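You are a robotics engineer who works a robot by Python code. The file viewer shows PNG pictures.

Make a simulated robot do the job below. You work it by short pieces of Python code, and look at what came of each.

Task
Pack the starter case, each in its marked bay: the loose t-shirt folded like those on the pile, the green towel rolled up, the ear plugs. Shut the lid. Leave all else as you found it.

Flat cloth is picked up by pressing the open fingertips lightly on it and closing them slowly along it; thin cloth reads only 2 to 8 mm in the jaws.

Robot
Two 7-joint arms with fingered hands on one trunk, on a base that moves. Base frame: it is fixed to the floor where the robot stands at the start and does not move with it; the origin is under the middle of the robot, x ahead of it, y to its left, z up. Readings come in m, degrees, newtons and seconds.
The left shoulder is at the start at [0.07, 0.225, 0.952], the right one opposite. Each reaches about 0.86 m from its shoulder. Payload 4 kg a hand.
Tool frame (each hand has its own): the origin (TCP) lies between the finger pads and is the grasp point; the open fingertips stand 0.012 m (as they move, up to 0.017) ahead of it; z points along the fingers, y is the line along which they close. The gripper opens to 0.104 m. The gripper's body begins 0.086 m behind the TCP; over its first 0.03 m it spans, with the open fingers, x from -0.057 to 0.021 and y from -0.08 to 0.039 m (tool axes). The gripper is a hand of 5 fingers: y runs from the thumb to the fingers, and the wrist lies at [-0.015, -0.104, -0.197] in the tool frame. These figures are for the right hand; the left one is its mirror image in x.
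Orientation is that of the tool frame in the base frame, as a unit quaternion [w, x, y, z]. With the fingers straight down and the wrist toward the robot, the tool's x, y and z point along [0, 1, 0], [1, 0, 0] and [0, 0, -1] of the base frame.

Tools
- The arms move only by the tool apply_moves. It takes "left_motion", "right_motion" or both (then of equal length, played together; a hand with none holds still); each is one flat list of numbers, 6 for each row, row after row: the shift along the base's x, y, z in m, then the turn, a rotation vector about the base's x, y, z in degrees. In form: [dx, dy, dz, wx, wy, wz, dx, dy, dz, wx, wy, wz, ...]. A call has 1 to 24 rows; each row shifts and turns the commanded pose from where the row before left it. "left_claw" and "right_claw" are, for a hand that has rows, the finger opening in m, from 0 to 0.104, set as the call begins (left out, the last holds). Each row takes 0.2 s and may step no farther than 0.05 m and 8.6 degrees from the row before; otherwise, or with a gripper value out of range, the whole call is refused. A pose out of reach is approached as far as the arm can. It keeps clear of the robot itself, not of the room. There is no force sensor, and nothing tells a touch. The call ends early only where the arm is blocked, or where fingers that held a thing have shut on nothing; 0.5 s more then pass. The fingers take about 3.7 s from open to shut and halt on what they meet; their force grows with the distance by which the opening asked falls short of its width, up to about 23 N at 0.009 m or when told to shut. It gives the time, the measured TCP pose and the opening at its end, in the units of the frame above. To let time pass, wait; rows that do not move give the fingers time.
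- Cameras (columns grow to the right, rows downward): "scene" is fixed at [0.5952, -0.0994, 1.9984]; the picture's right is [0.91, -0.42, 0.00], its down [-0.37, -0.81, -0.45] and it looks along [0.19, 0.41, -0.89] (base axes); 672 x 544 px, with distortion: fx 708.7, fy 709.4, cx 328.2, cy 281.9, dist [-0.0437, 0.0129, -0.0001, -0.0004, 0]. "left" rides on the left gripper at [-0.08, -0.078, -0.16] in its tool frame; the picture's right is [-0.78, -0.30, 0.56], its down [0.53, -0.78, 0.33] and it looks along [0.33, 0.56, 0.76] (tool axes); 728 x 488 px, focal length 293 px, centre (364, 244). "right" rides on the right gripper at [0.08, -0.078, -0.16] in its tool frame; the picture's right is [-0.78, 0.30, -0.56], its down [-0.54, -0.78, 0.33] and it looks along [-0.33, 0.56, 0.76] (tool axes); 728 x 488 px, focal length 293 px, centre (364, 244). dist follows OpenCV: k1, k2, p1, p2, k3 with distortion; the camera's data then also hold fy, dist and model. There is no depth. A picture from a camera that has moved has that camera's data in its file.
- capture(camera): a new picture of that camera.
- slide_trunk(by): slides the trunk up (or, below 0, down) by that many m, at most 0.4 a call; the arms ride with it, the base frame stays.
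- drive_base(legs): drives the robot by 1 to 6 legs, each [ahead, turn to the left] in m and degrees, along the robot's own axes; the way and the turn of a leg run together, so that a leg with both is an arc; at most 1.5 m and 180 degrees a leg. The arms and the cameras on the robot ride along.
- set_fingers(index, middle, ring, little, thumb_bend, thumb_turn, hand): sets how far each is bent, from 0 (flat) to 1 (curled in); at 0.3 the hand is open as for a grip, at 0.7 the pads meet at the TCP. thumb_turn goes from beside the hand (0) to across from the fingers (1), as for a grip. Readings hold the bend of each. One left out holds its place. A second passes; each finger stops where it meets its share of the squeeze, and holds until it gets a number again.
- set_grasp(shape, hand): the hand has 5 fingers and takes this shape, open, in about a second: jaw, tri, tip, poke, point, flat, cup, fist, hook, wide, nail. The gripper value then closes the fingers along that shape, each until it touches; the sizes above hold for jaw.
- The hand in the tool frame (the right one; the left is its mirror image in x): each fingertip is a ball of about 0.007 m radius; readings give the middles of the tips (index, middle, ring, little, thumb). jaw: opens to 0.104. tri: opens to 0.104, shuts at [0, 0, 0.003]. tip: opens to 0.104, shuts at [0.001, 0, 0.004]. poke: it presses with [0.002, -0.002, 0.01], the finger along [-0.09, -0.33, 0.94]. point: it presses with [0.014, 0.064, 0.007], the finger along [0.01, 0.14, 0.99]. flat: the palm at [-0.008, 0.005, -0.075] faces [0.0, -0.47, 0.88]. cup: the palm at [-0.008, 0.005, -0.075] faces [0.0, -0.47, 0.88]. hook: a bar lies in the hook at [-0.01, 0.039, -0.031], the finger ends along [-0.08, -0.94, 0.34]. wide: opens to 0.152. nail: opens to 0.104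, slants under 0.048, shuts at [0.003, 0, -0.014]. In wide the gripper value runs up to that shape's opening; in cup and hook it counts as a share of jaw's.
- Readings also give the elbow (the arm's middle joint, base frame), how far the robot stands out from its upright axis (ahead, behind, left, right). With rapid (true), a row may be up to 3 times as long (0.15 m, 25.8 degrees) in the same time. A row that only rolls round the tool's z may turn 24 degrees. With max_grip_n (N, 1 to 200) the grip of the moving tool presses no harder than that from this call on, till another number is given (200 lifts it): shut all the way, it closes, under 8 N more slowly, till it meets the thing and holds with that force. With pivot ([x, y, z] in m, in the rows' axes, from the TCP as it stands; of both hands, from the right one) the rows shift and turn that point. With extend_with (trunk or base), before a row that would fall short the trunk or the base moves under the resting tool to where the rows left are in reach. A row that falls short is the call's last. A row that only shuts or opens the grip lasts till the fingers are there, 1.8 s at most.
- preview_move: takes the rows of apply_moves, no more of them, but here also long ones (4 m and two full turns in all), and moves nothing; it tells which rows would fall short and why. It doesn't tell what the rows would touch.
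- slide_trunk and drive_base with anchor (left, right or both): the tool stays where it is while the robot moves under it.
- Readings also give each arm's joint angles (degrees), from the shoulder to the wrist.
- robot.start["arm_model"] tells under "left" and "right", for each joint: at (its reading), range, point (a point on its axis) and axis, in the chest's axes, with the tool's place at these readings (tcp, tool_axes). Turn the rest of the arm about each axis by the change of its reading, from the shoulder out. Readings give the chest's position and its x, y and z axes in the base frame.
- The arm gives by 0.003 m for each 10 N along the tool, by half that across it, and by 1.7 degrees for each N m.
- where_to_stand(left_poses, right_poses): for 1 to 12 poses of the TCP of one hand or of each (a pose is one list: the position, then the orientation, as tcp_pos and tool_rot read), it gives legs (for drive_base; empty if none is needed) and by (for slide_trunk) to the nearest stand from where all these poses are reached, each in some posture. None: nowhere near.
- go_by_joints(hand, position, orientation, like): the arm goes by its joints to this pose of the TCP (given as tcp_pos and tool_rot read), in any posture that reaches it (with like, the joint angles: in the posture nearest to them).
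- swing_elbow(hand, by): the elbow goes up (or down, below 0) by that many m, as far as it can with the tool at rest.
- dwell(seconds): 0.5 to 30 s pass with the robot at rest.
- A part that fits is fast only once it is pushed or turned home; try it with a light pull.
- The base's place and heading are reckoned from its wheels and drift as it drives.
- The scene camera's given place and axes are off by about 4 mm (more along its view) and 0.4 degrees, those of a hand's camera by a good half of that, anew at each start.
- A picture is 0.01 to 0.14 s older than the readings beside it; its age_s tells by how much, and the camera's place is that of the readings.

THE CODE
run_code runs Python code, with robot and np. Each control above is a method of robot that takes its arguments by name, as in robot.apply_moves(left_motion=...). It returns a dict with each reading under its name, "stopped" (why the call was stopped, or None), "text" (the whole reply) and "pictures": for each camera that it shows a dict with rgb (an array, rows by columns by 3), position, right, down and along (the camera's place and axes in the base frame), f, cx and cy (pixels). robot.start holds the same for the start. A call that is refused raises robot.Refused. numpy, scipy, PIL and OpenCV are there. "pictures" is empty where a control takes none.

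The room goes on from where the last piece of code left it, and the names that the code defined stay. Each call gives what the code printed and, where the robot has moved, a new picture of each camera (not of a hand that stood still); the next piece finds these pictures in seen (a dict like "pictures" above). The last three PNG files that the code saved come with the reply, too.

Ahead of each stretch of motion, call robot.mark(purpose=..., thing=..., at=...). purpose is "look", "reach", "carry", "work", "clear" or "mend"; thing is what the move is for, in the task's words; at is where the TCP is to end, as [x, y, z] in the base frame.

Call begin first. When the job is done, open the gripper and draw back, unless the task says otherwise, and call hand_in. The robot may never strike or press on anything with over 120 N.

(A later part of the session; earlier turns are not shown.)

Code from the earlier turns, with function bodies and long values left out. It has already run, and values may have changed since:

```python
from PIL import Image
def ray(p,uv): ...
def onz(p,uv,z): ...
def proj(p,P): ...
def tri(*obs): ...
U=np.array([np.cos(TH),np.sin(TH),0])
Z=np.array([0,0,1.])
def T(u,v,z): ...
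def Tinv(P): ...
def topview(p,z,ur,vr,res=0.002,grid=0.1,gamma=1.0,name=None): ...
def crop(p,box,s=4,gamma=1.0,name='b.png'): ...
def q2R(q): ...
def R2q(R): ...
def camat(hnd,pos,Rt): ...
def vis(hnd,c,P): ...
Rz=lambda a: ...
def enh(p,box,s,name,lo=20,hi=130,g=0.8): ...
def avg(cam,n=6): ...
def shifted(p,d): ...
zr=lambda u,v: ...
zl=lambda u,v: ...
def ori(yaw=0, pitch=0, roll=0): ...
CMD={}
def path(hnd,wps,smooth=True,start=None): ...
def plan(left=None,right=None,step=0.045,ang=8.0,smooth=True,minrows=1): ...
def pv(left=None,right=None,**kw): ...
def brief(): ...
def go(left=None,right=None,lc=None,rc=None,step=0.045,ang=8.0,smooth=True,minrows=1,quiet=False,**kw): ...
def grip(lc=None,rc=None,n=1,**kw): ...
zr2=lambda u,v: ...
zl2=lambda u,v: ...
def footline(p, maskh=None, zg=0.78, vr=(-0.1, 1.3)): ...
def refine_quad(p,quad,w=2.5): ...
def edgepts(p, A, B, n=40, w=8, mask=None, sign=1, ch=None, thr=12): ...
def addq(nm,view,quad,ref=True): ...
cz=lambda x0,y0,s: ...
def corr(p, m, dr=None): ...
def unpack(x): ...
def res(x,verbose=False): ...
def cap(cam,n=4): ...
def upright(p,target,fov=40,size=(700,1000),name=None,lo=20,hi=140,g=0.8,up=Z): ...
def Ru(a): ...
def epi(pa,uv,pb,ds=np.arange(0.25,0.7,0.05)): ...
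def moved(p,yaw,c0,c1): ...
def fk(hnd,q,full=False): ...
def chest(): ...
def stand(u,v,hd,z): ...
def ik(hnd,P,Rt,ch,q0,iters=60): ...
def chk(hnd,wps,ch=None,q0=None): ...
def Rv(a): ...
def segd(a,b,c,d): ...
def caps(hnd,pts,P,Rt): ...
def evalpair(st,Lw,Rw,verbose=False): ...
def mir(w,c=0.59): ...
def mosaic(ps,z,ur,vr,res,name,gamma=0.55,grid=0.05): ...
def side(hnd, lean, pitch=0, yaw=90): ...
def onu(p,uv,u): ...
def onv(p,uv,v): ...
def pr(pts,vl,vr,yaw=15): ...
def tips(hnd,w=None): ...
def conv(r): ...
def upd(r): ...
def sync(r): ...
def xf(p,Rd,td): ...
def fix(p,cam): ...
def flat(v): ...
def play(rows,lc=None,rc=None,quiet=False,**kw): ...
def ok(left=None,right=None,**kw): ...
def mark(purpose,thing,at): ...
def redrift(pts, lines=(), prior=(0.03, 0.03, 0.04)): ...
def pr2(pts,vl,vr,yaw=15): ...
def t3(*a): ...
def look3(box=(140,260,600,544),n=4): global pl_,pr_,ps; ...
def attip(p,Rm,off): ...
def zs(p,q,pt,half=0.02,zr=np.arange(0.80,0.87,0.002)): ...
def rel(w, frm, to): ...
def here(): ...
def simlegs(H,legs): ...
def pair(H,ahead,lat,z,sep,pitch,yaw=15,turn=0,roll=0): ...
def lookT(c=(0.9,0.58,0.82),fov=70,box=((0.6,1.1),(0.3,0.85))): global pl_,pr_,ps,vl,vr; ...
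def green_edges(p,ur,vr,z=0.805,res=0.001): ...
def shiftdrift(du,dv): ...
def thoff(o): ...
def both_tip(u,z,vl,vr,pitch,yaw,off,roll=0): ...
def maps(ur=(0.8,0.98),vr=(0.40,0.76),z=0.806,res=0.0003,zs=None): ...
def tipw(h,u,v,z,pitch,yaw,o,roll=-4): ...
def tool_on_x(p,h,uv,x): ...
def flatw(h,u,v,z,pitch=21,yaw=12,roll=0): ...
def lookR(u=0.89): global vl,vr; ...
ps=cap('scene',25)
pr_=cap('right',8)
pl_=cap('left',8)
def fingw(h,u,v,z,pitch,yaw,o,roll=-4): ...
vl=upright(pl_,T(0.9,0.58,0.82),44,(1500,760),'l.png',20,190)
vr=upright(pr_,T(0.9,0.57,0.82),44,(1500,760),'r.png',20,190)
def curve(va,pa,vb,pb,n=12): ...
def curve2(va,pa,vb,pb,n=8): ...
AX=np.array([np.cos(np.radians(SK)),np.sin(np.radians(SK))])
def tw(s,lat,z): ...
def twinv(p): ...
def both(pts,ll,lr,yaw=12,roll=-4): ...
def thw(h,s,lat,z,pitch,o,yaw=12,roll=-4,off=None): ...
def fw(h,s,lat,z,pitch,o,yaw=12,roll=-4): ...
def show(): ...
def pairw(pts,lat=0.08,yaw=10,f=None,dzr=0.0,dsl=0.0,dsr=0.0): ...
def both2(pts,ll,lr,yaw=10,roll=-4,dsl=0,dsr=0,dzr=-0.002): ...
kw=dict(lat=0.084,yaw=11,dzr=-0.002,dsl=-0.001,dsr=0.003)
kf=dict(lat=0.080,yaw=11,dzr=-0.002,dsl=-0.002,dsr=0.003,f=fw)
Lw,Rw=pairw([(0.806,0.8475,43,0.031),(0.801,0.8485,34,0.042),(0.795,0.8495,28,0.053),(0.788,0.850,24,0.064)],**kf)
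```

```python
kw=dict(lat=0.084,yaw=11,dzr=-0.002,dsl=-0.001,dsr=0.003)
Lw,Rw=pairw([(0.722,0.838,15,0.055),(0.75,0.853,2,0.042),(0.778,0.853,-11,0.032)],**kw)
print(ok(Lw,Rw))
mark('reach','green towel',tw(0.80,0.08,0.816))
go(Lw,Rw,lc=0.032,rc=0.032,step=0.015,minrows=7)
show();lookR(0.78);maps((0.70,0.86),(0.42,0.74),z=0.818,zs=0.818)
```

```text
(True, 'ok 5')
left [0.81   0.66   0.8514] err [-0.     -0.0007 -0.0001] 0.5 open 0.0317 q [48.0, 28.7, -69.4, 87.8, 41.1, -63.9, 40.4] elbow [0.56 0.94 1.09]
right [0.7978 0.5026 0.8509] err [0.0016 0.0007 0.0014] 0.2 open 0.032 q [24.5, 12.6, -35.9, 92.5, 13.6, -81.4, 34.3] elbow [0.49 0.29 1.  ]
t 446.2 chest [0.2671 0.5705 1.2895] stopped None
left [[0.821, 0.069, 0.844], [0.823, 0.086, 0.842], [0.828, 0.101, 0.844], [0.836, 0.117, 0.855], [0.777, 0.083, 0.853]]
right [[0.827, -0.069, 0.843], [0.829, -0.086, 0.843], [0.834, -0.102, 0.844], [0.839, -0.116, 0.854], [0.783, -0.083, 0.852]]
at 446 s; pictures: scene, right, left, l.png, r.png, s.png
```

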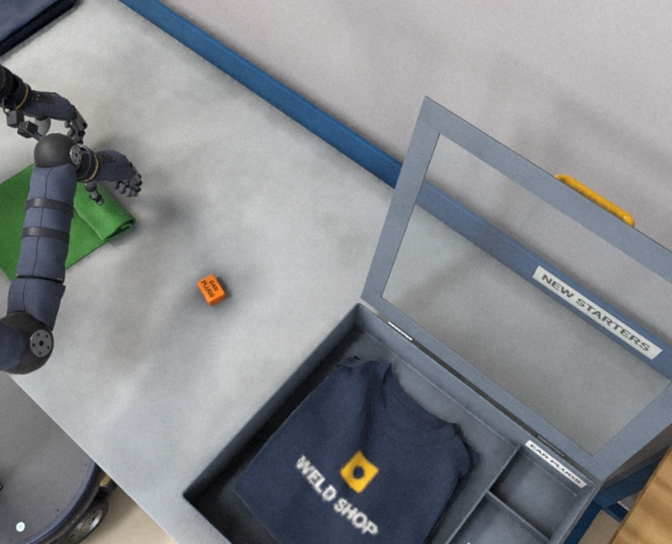

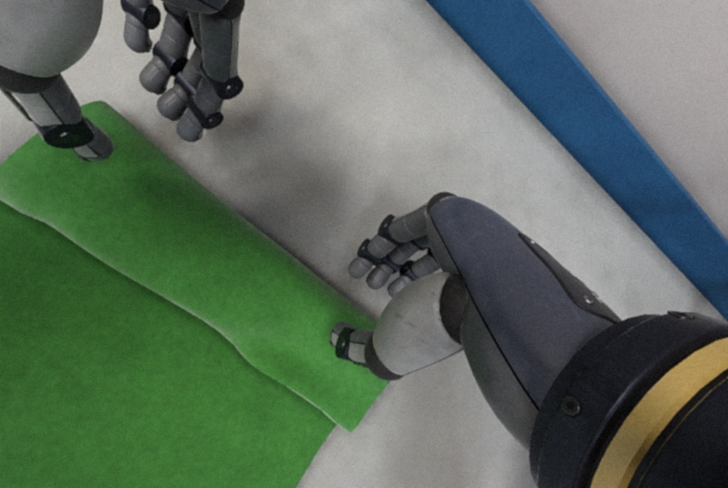

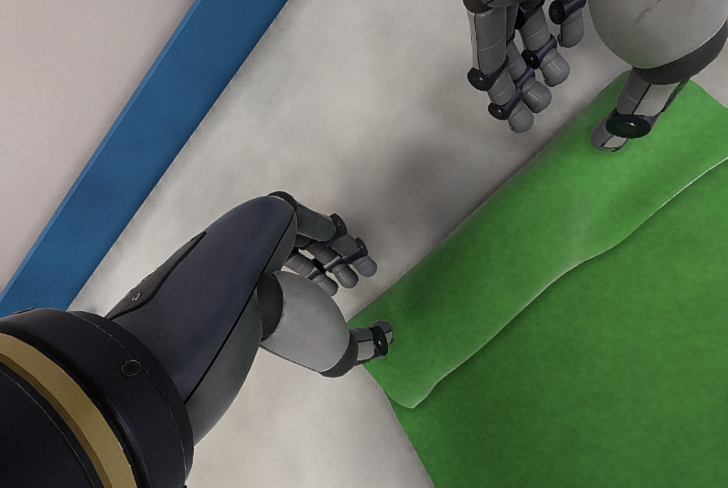

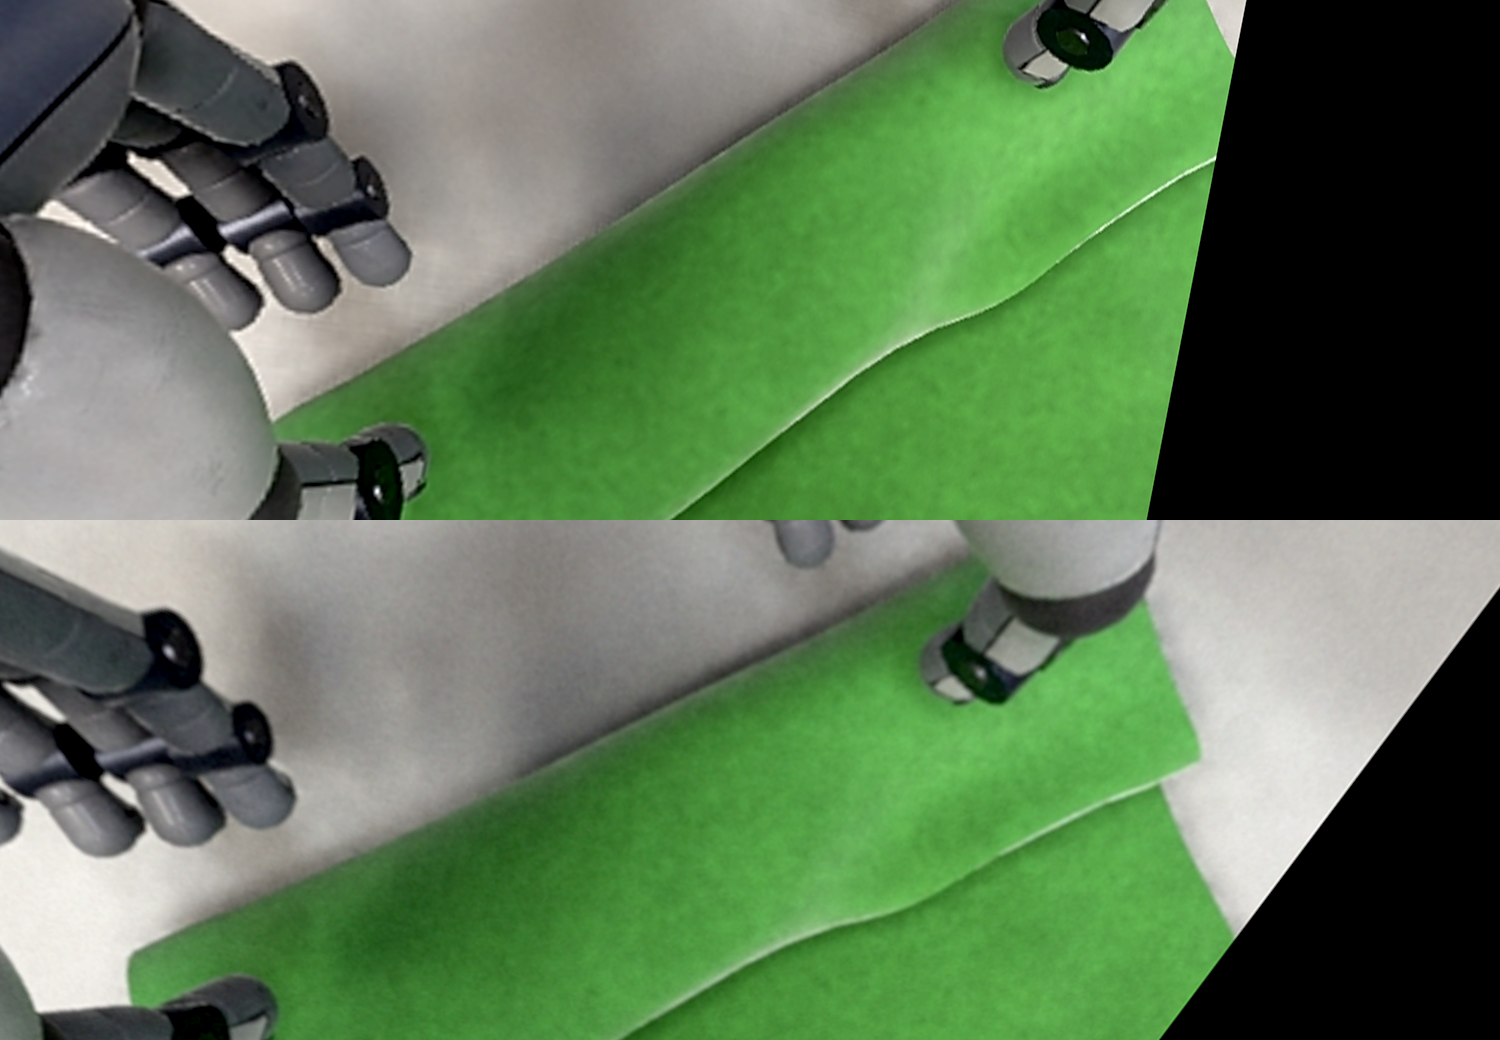

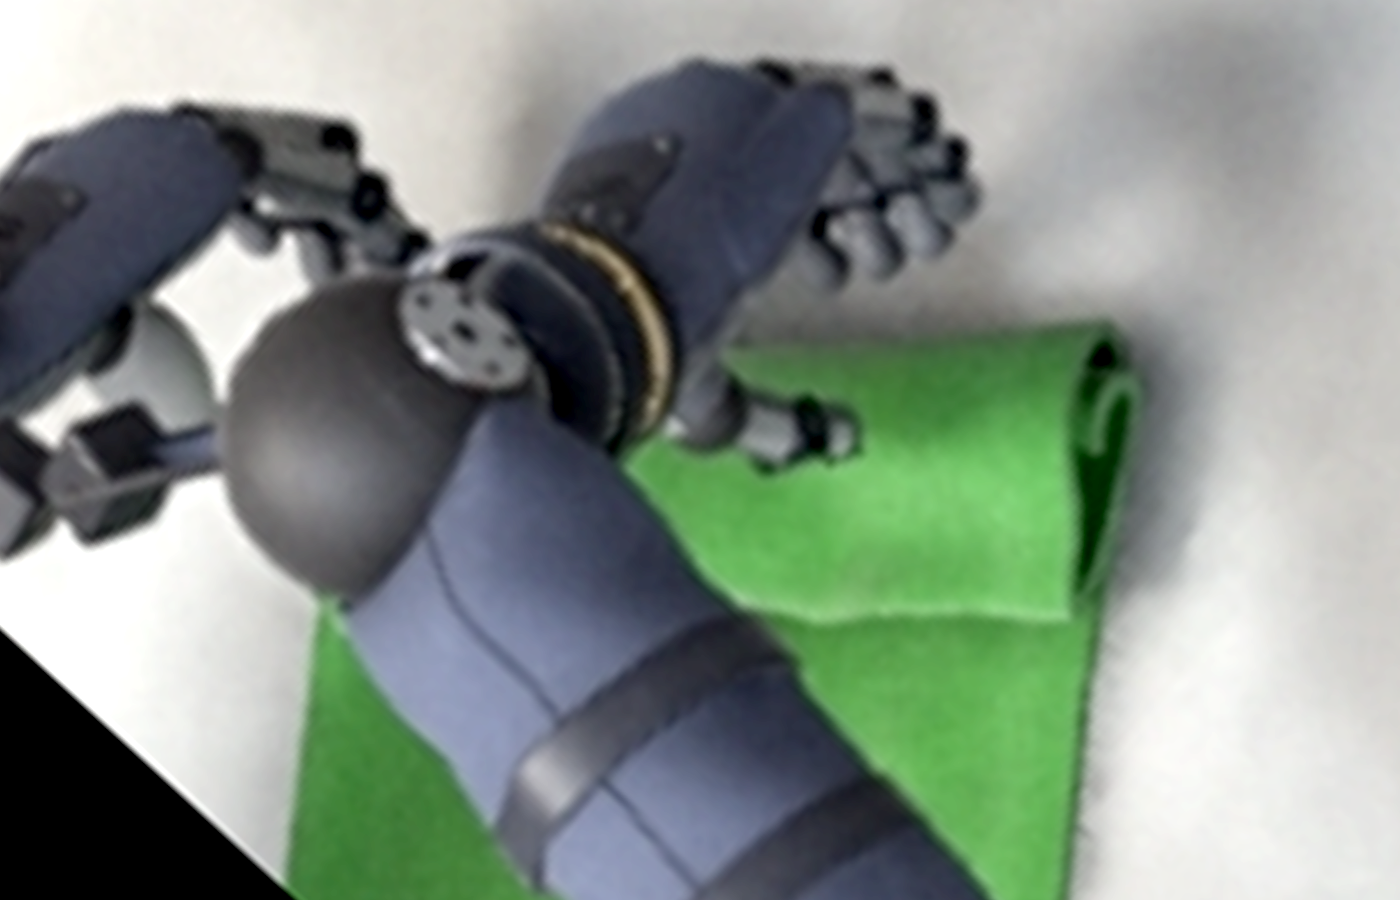

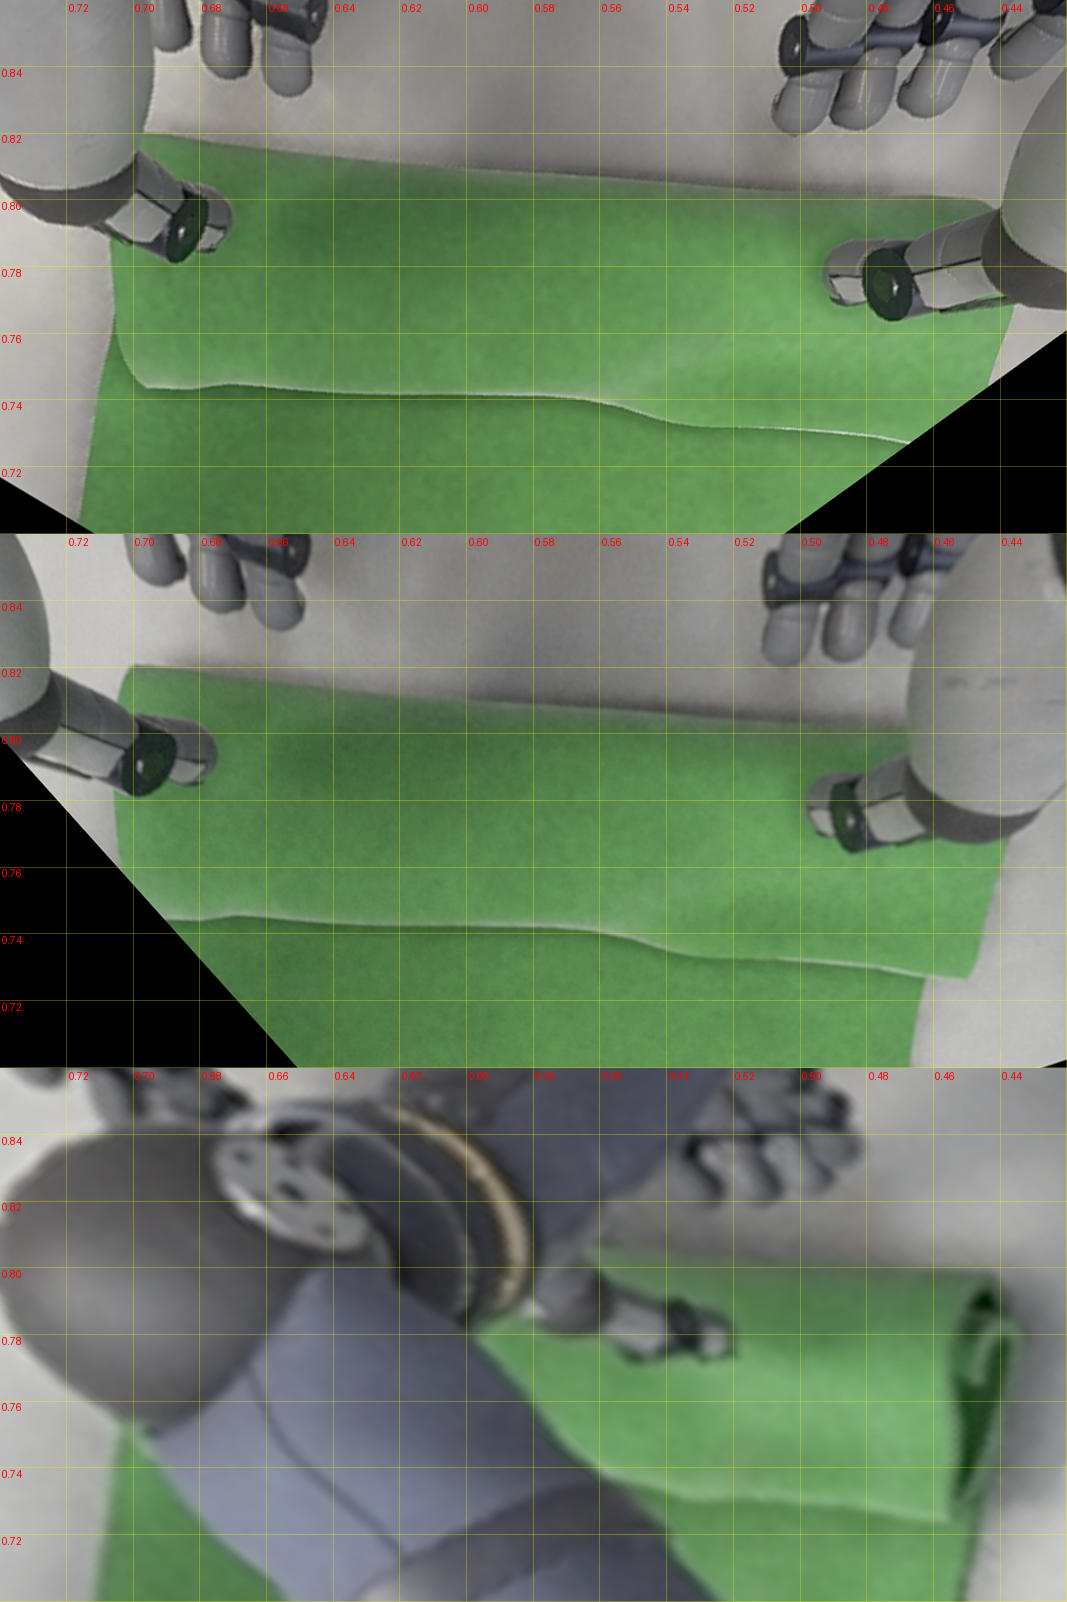

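```python
Lw,Rw=pairw([(0.773,0.835,-11,0.032),(0.7725,0.8195,-11,0.032)],**kw)
go(Lw,Rw,step=0.010,quiet=True);show()
def sh(w,ds,dz): return [(tuple(np.array(w[-1][0])+np.r_[AX*ds,dz]),w[-1][1])]
Lw=sh(Lw,0.007,0.001);Rw=sh(Rw,0.007,0.001)
go(Lw,Rw,lc=0.0,rc=0.0,minrows=6,quiet=True)
grip(0.0,0.0,n=1)
show();lookT()
def lookR(u=0.89,v=0.585):
    global vl,vr
    lookT();vl=upright(pl_,T(u,v+0.015,0.82),34,(1500,520),None,20,190,up=U+Z);vr=upright(pr_,T(u,v-0.015,0.82),34,(1500,520),None,20,190,up=U+Z)
    Image.fromarray(np.vstack([vl['rgb'],vr['rgb']])).save('l.png');upright(ps,T(u,v,0.82),9,(1400,900),'r.png',20,190,up=U)
    topview(ps,0.81,(0.45,0.95),(0.35,0.8),0.0006,0.05,0.8,'s.png')
lookR(0.78)
```

```text
left [[0.816, 0.069, 0.812], [0.818, 0.085, 0.81], [0.822, 0.1, 0.813], [0.83, 0.116, 0.824], [0.773, 0.083, 0.822]]
right [[0.82, -0.069, 0.81], [0.823, -0.086, 0.81], [0.827, -0.103, 0.812], [0.833, -0.117, 0.822], [0.776, -0.083, 0.82]]
left [0.811  0.6592 0.8211] err [-0.0005 -0.0014  0.0021] 0.4 open 0.0 q [45.9, 27.0, -69.9, 83.2, 39.3, -59.9, 39.3] elbow [0.55 0.93 1.08]
right [0.7981 0.5026 0.8195] err [0.0004 0.0008 0.0025] 0.1 open 0.0 q [23.1, 12.1, -36.5, 88.1, 12.3, -75.8, 34.0] elbow [0.48 0.29 1.  ]
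t 449.9 chest [0.2659 0.5707 1.2895] stopped None
left [[0.801, 0.073, 0.818], [0.803, 0.084, 0.816], [0.806, 0.105, 0.818], [0.813, 0.12, 0.83], [0.788, 0.081, 0.821]]
right [[0.809, -0.072, 0.814], [0.811, -0.089, 0.813], [0.811, -0.107, 0.816], [0.817, -0.12, 0.829], [0.791, -0.081, 0.819]]
at 450 s; pictures: scene, right, left, l.png, r.png, s.png
```

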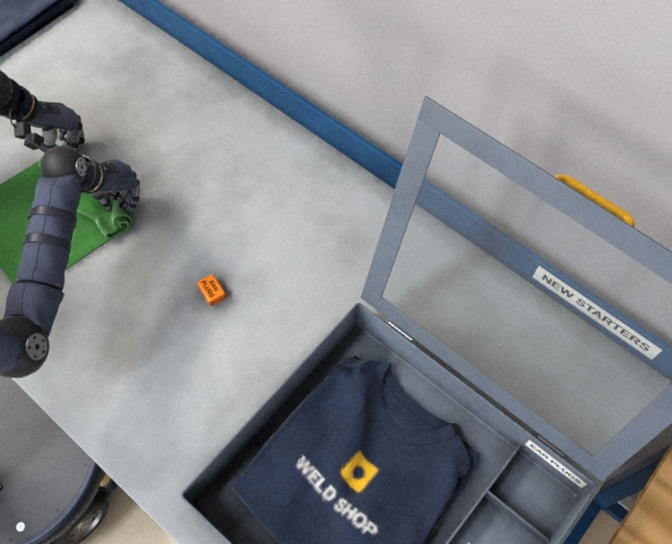

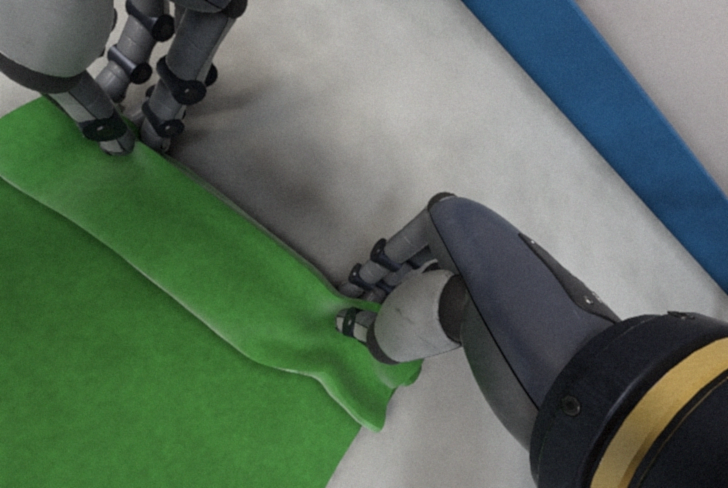

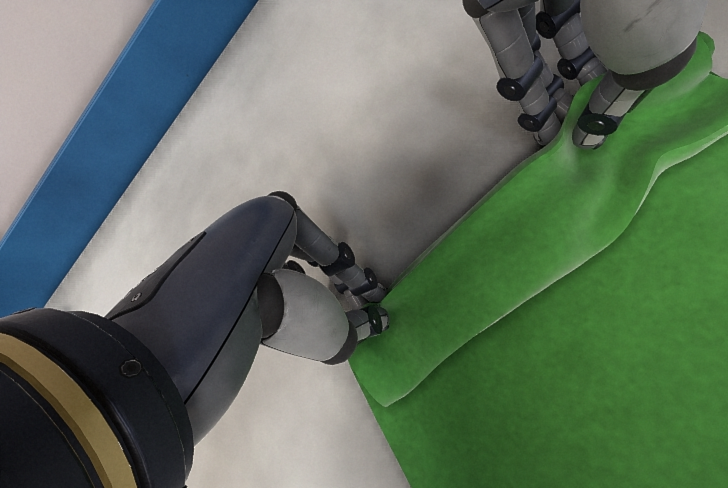

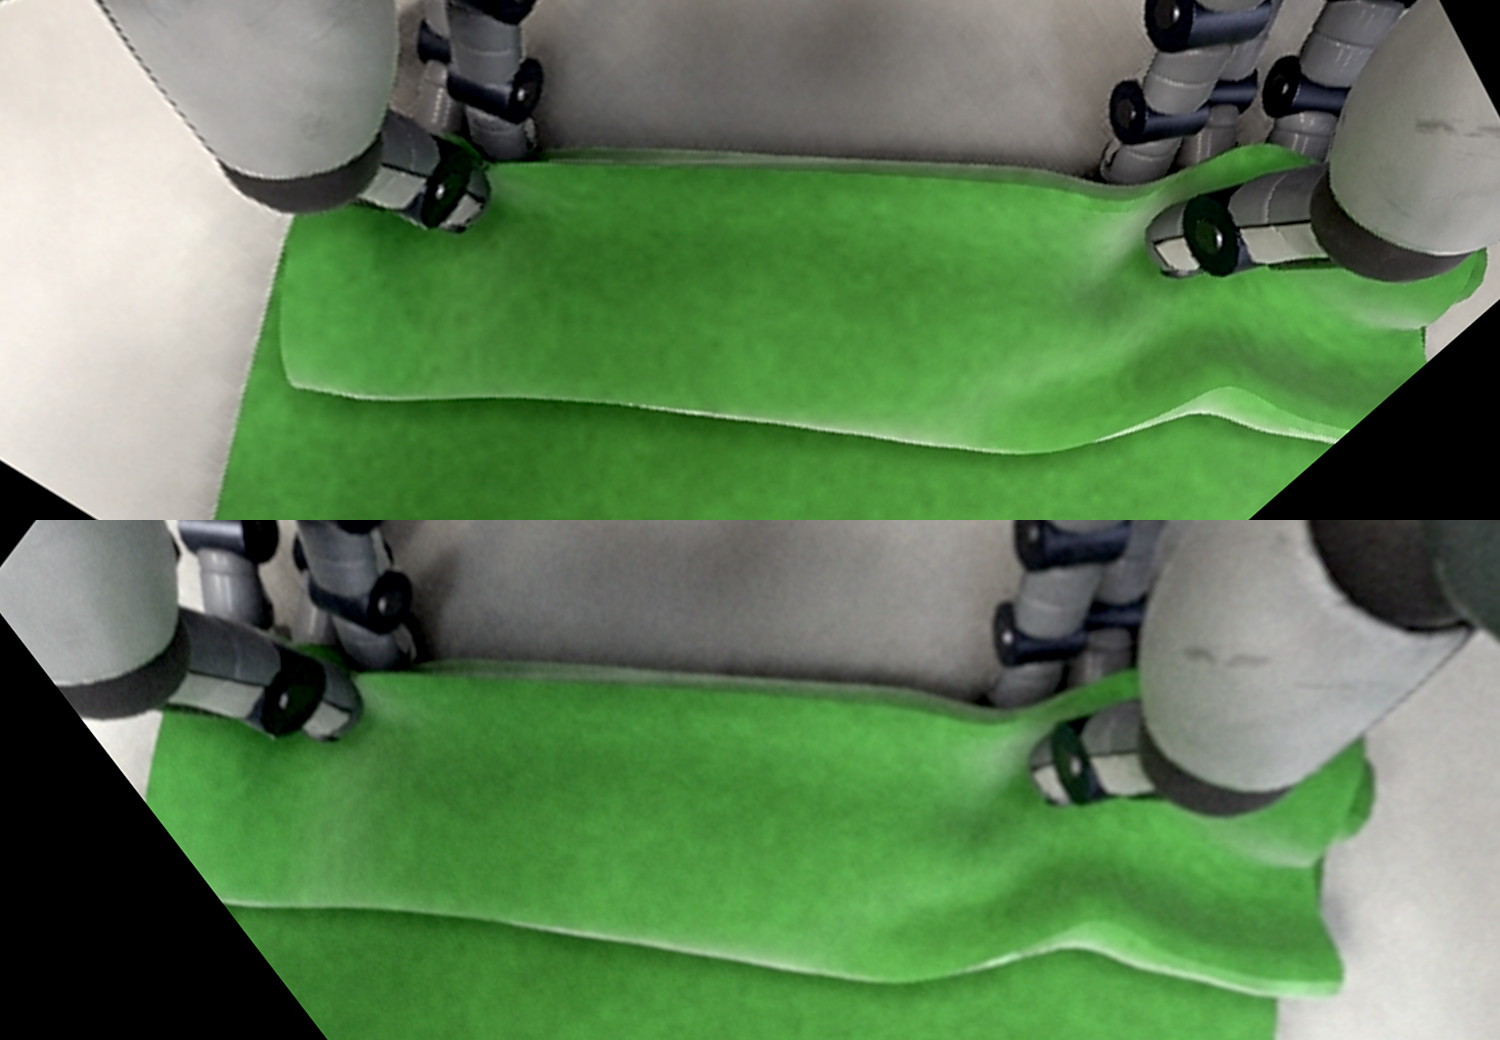

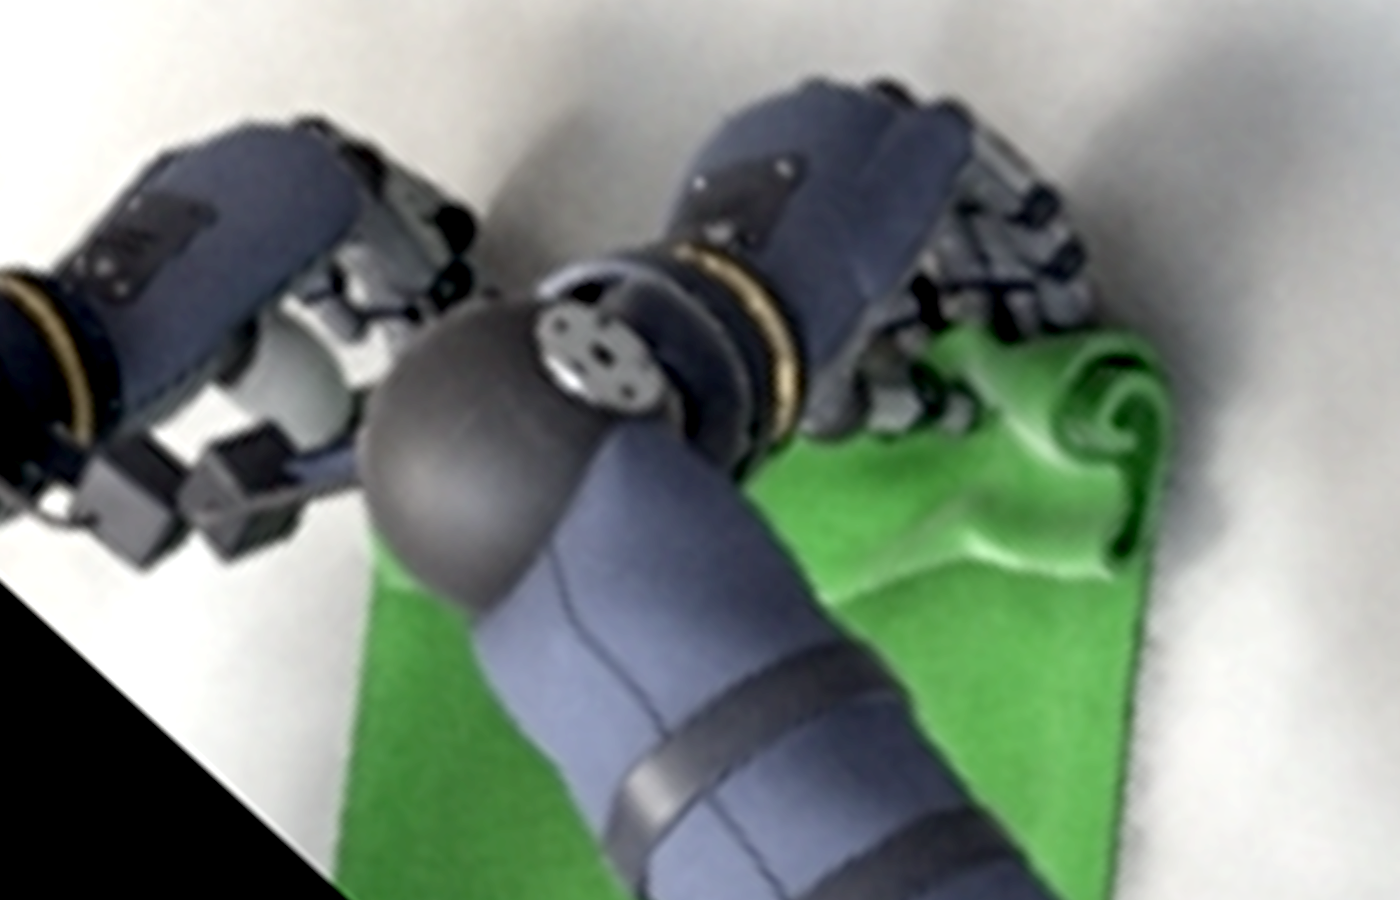

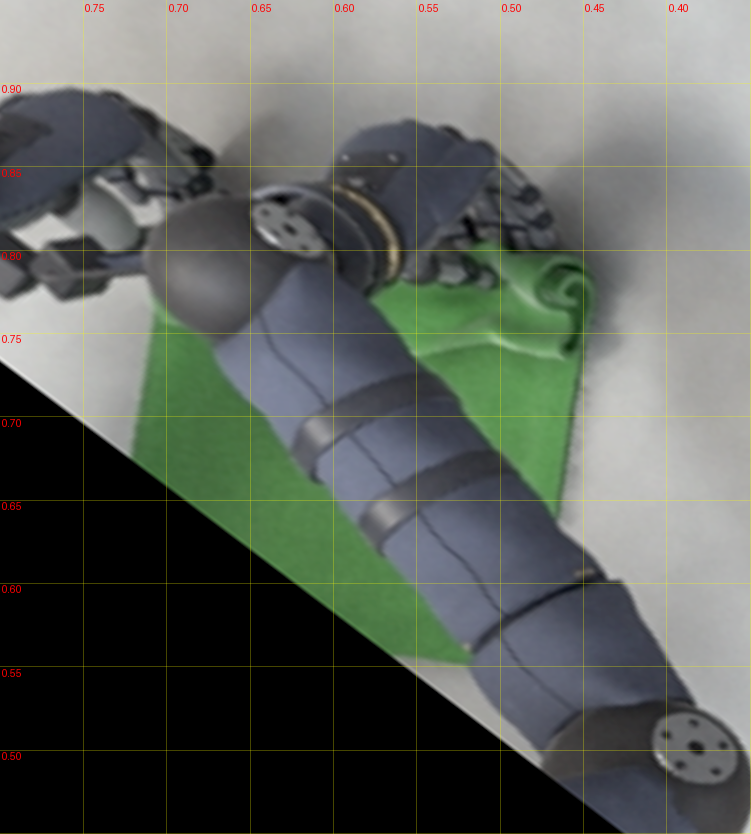

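```python
print(twinv(Tinv(CMD['left'][0])),twinv(Tinv(CMD['right'][0])))
Lw,Rw=both2([(0.799,0.834,-1),(0.789,0.848,14)],0.0795,-0.0795,yaw=11,dsl=-0.002,dsr=0.002)
print(ok(Lw,Rw))
mark('work','green towel',tw(0.715,0.08,0.828))
go(Lw,Rw,step=0.01)
show();lookR(0.77)
```

```text
[0.8017 0.0797 0.819 ] [ 0.8057 -0.0797  0.817 ]
(True, 'ok 4')
left [0.7969 0.6618 0.8484] err [ 0.0001 -0.0003  0.0004] 0.2 open 0.0 q [31.8, 36.6, -65.7, 101.7, 5.4, -45.8, 57.8] elbow [0.48 0.98 1.06]
right [0.784  0.5045 0.8481] err [0.0009 0.0009 0.0021] 0.4 open 0.0 q [9.2, 17.6, -39.0, 104.6, -10.9, -58.6, 45.0] elbow [0.41 0.26 0.98]
t 452.0 chest [0.2668 0.5707 1.2896] stopped None
left [[0.789, 0.073, 0.845], [0.791, 0.085, 0.844], [0.792, 0.105, 0.846], [0.794, 0.122, 0.858], [0.775, 0.08, 0.842]]
right [[0.798, -0.069, 0.845], [0.8, -0.088, 0.843], [0.799, -0.106, 0.845], [0.799, -0.122, 0.858], [0.781, -0.08, 0.843]]
at 452 s; pictures: scene, right, left, l.png, r.png, s.png
```

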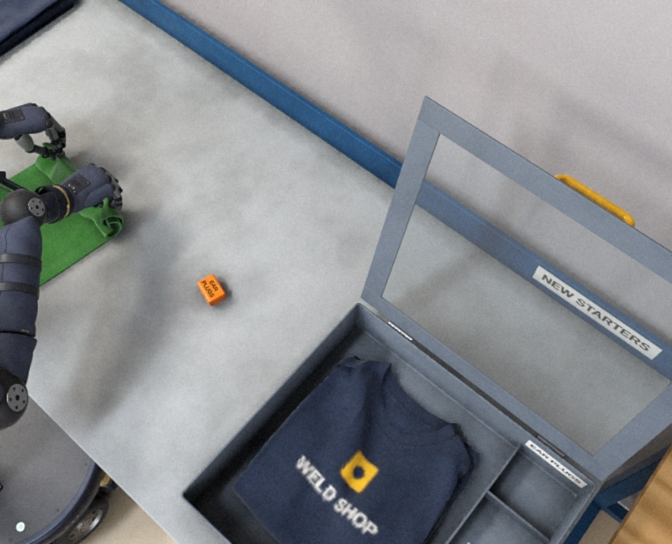

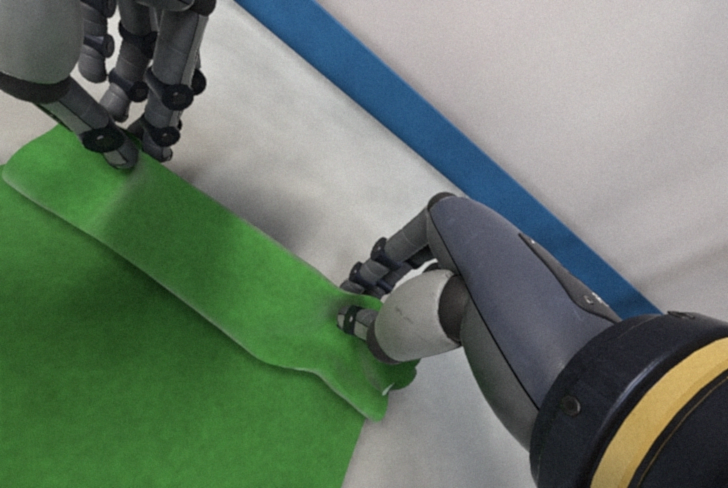

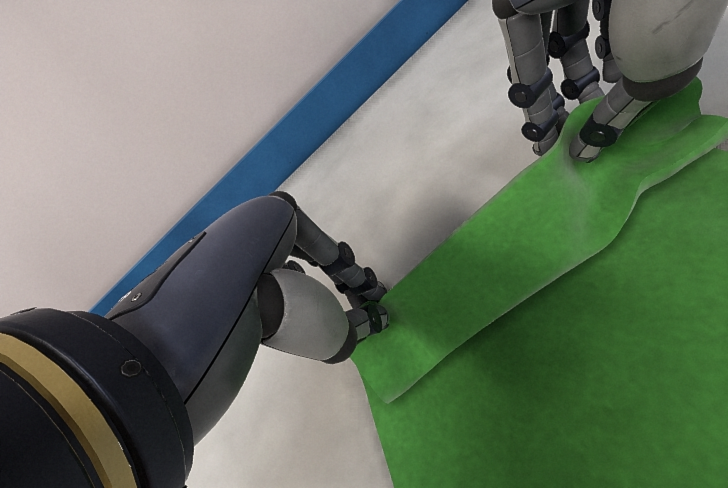

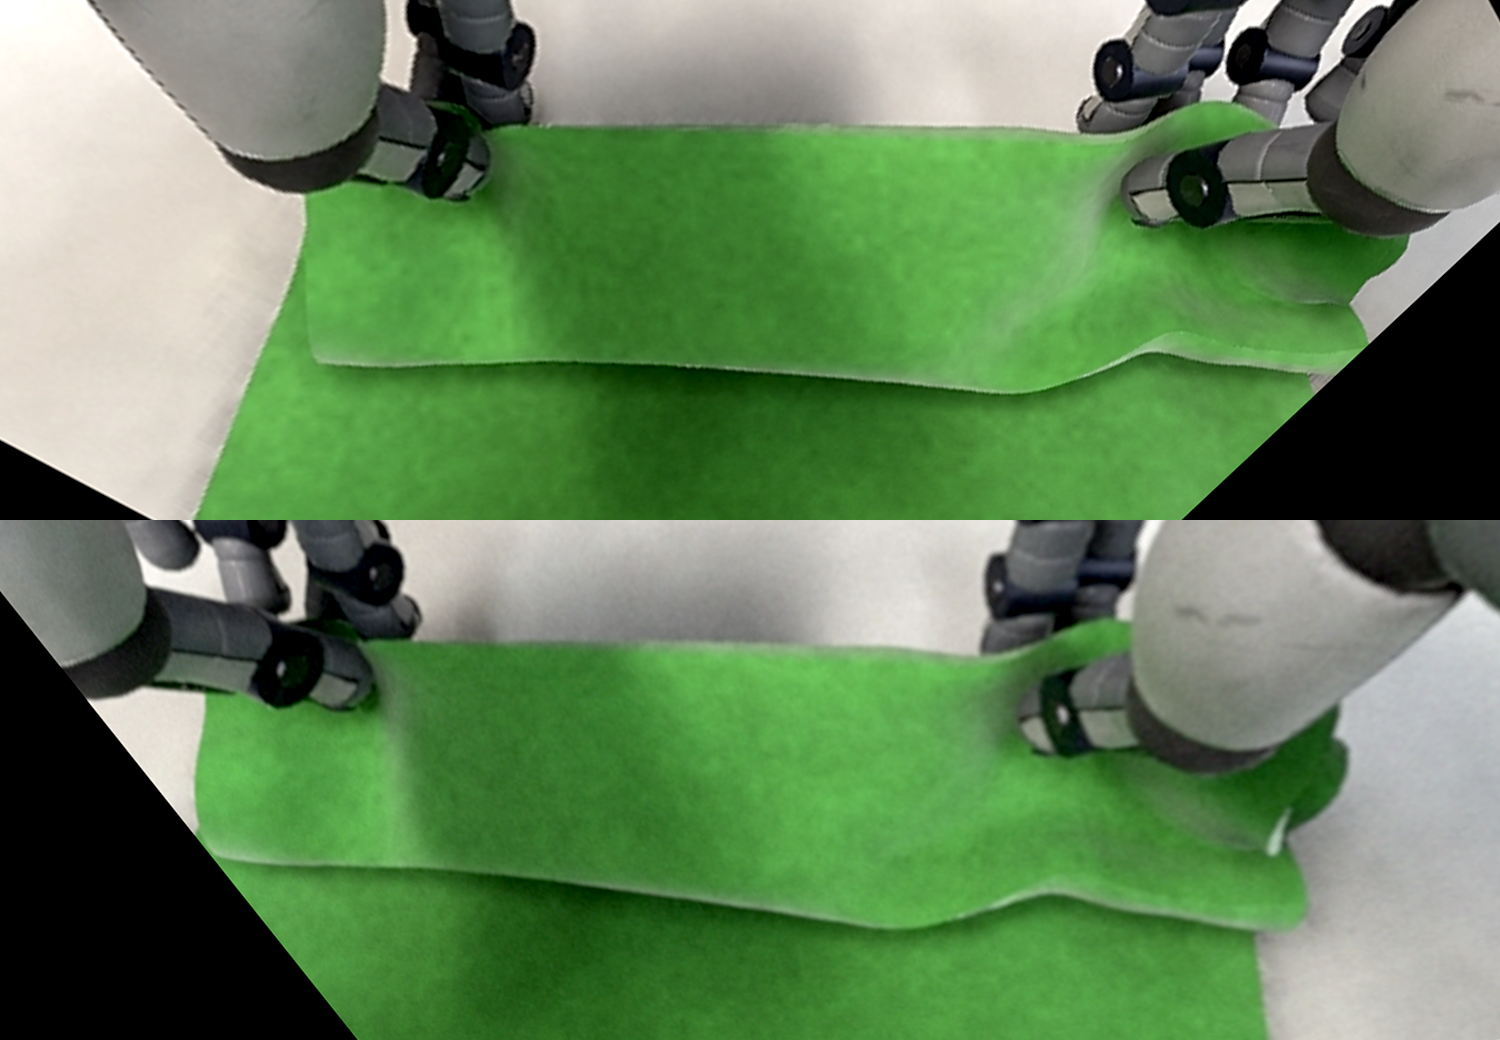

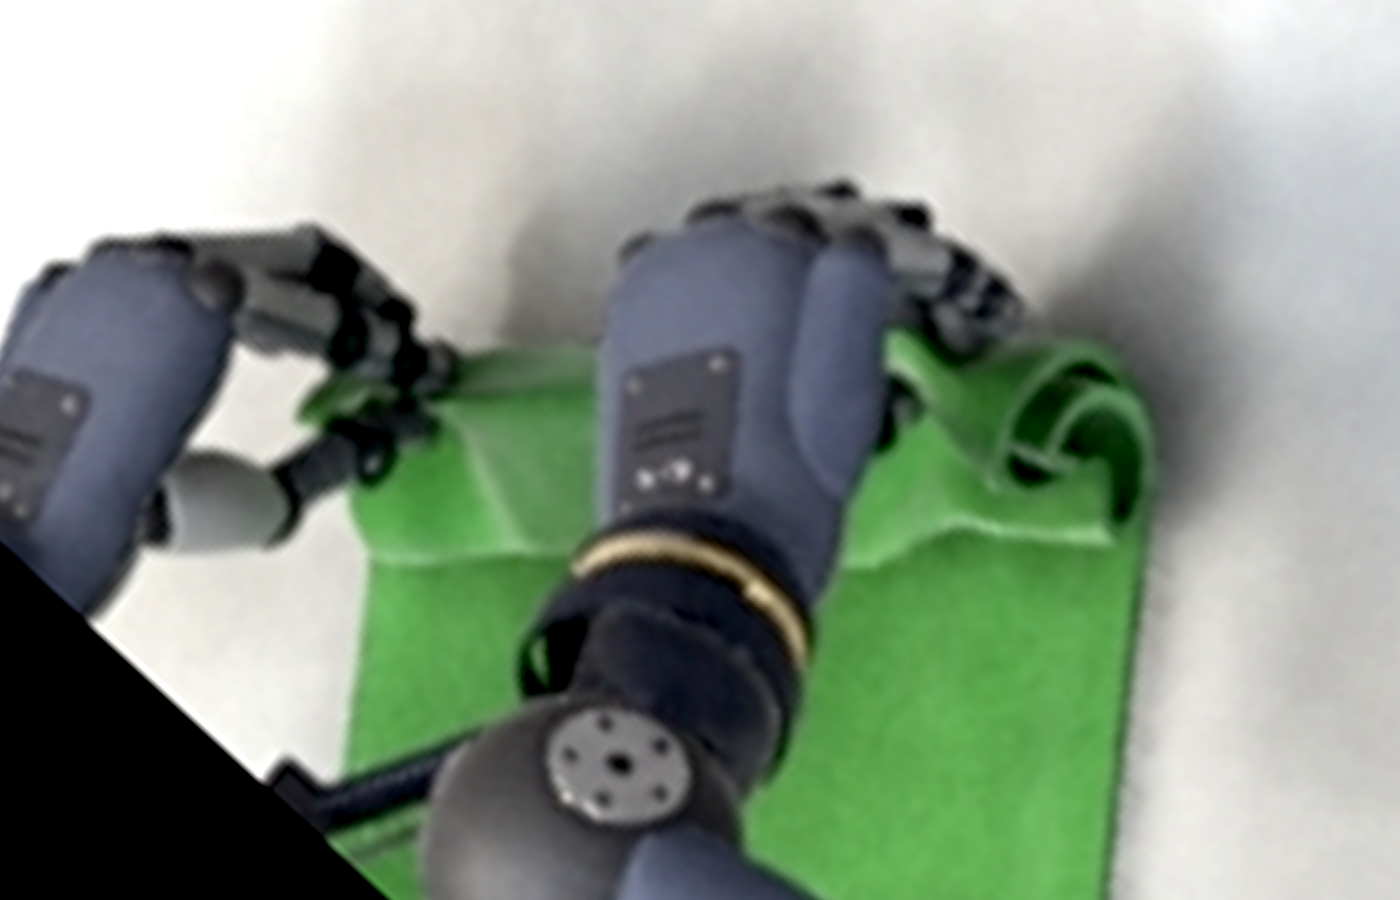

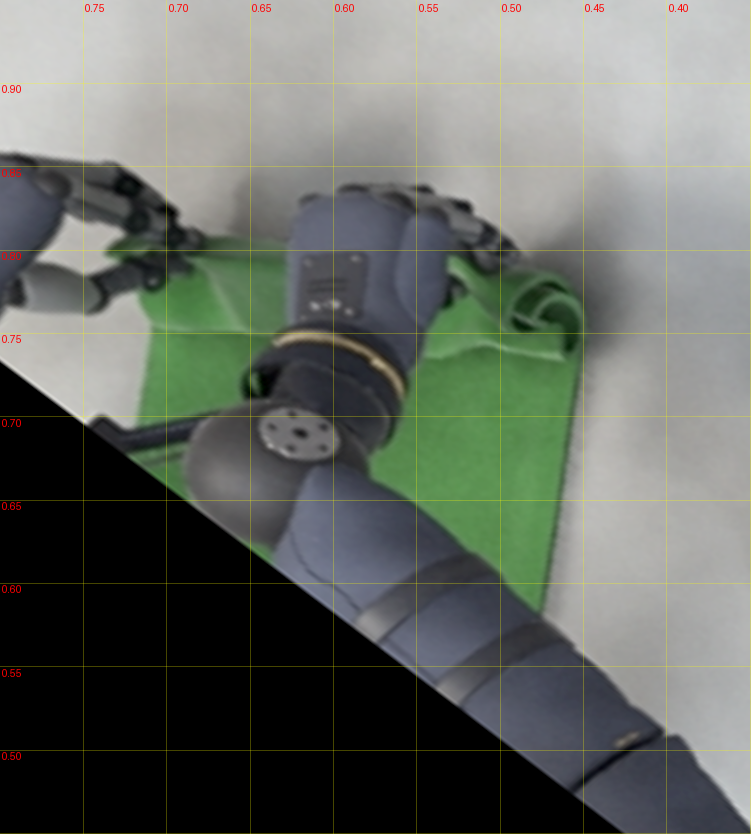

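```python
Lw,Rw=both2([(0.767,0.862,27),(0.742,0.863,40),(0.722,0.852,48),(0.712,0.838,50)],0.0795,-0.0795,yaw=11,dsl=-0.002,dsr=0.002)
print(ok(Lw,Rw))
go(Lw,Rw,step=0.012)
show();lookR(0.73,0.59)
```

```text
(True, 'ok 5')
left [0.7201 0.67   0.8384] err [-0.0002 -0.0006  0.0004] 0.2 open 0.0 q [-10.6, 27.8, -38.0, 98.5, -111.6, -22.7, 132.3] elbow [0.29 0.94 0.99]
right [0.7079 0.5131 0.8381] err [0.0014 0.001  0.0021] 0.4 open 0.0 q [-16.4, 13.9, -36.8, 98.1, -103.8, -33.1, 112.1] elbow [0.26 0.28 0.97]
t 454.7 chest [0.2662 0.5705 1.2898] stopped None
left [[0.714, 0.072, 0.839], [0.716, 0.085, 0.838], [0.717, 0.105, 0.837], [0.712, 0.122, 0.846], [0.704, 0.079, 0.826]]
right [[0.724, -0.07, 0.842], [0.727, -0.087, 0.839], [0.723, -0.106, 0.836], [0.717, -0.123, 0.845], [0.712, -0.08, 0.83]]
at 455 s; pictures: scene, right, left, l.png, r.png, s.png
```

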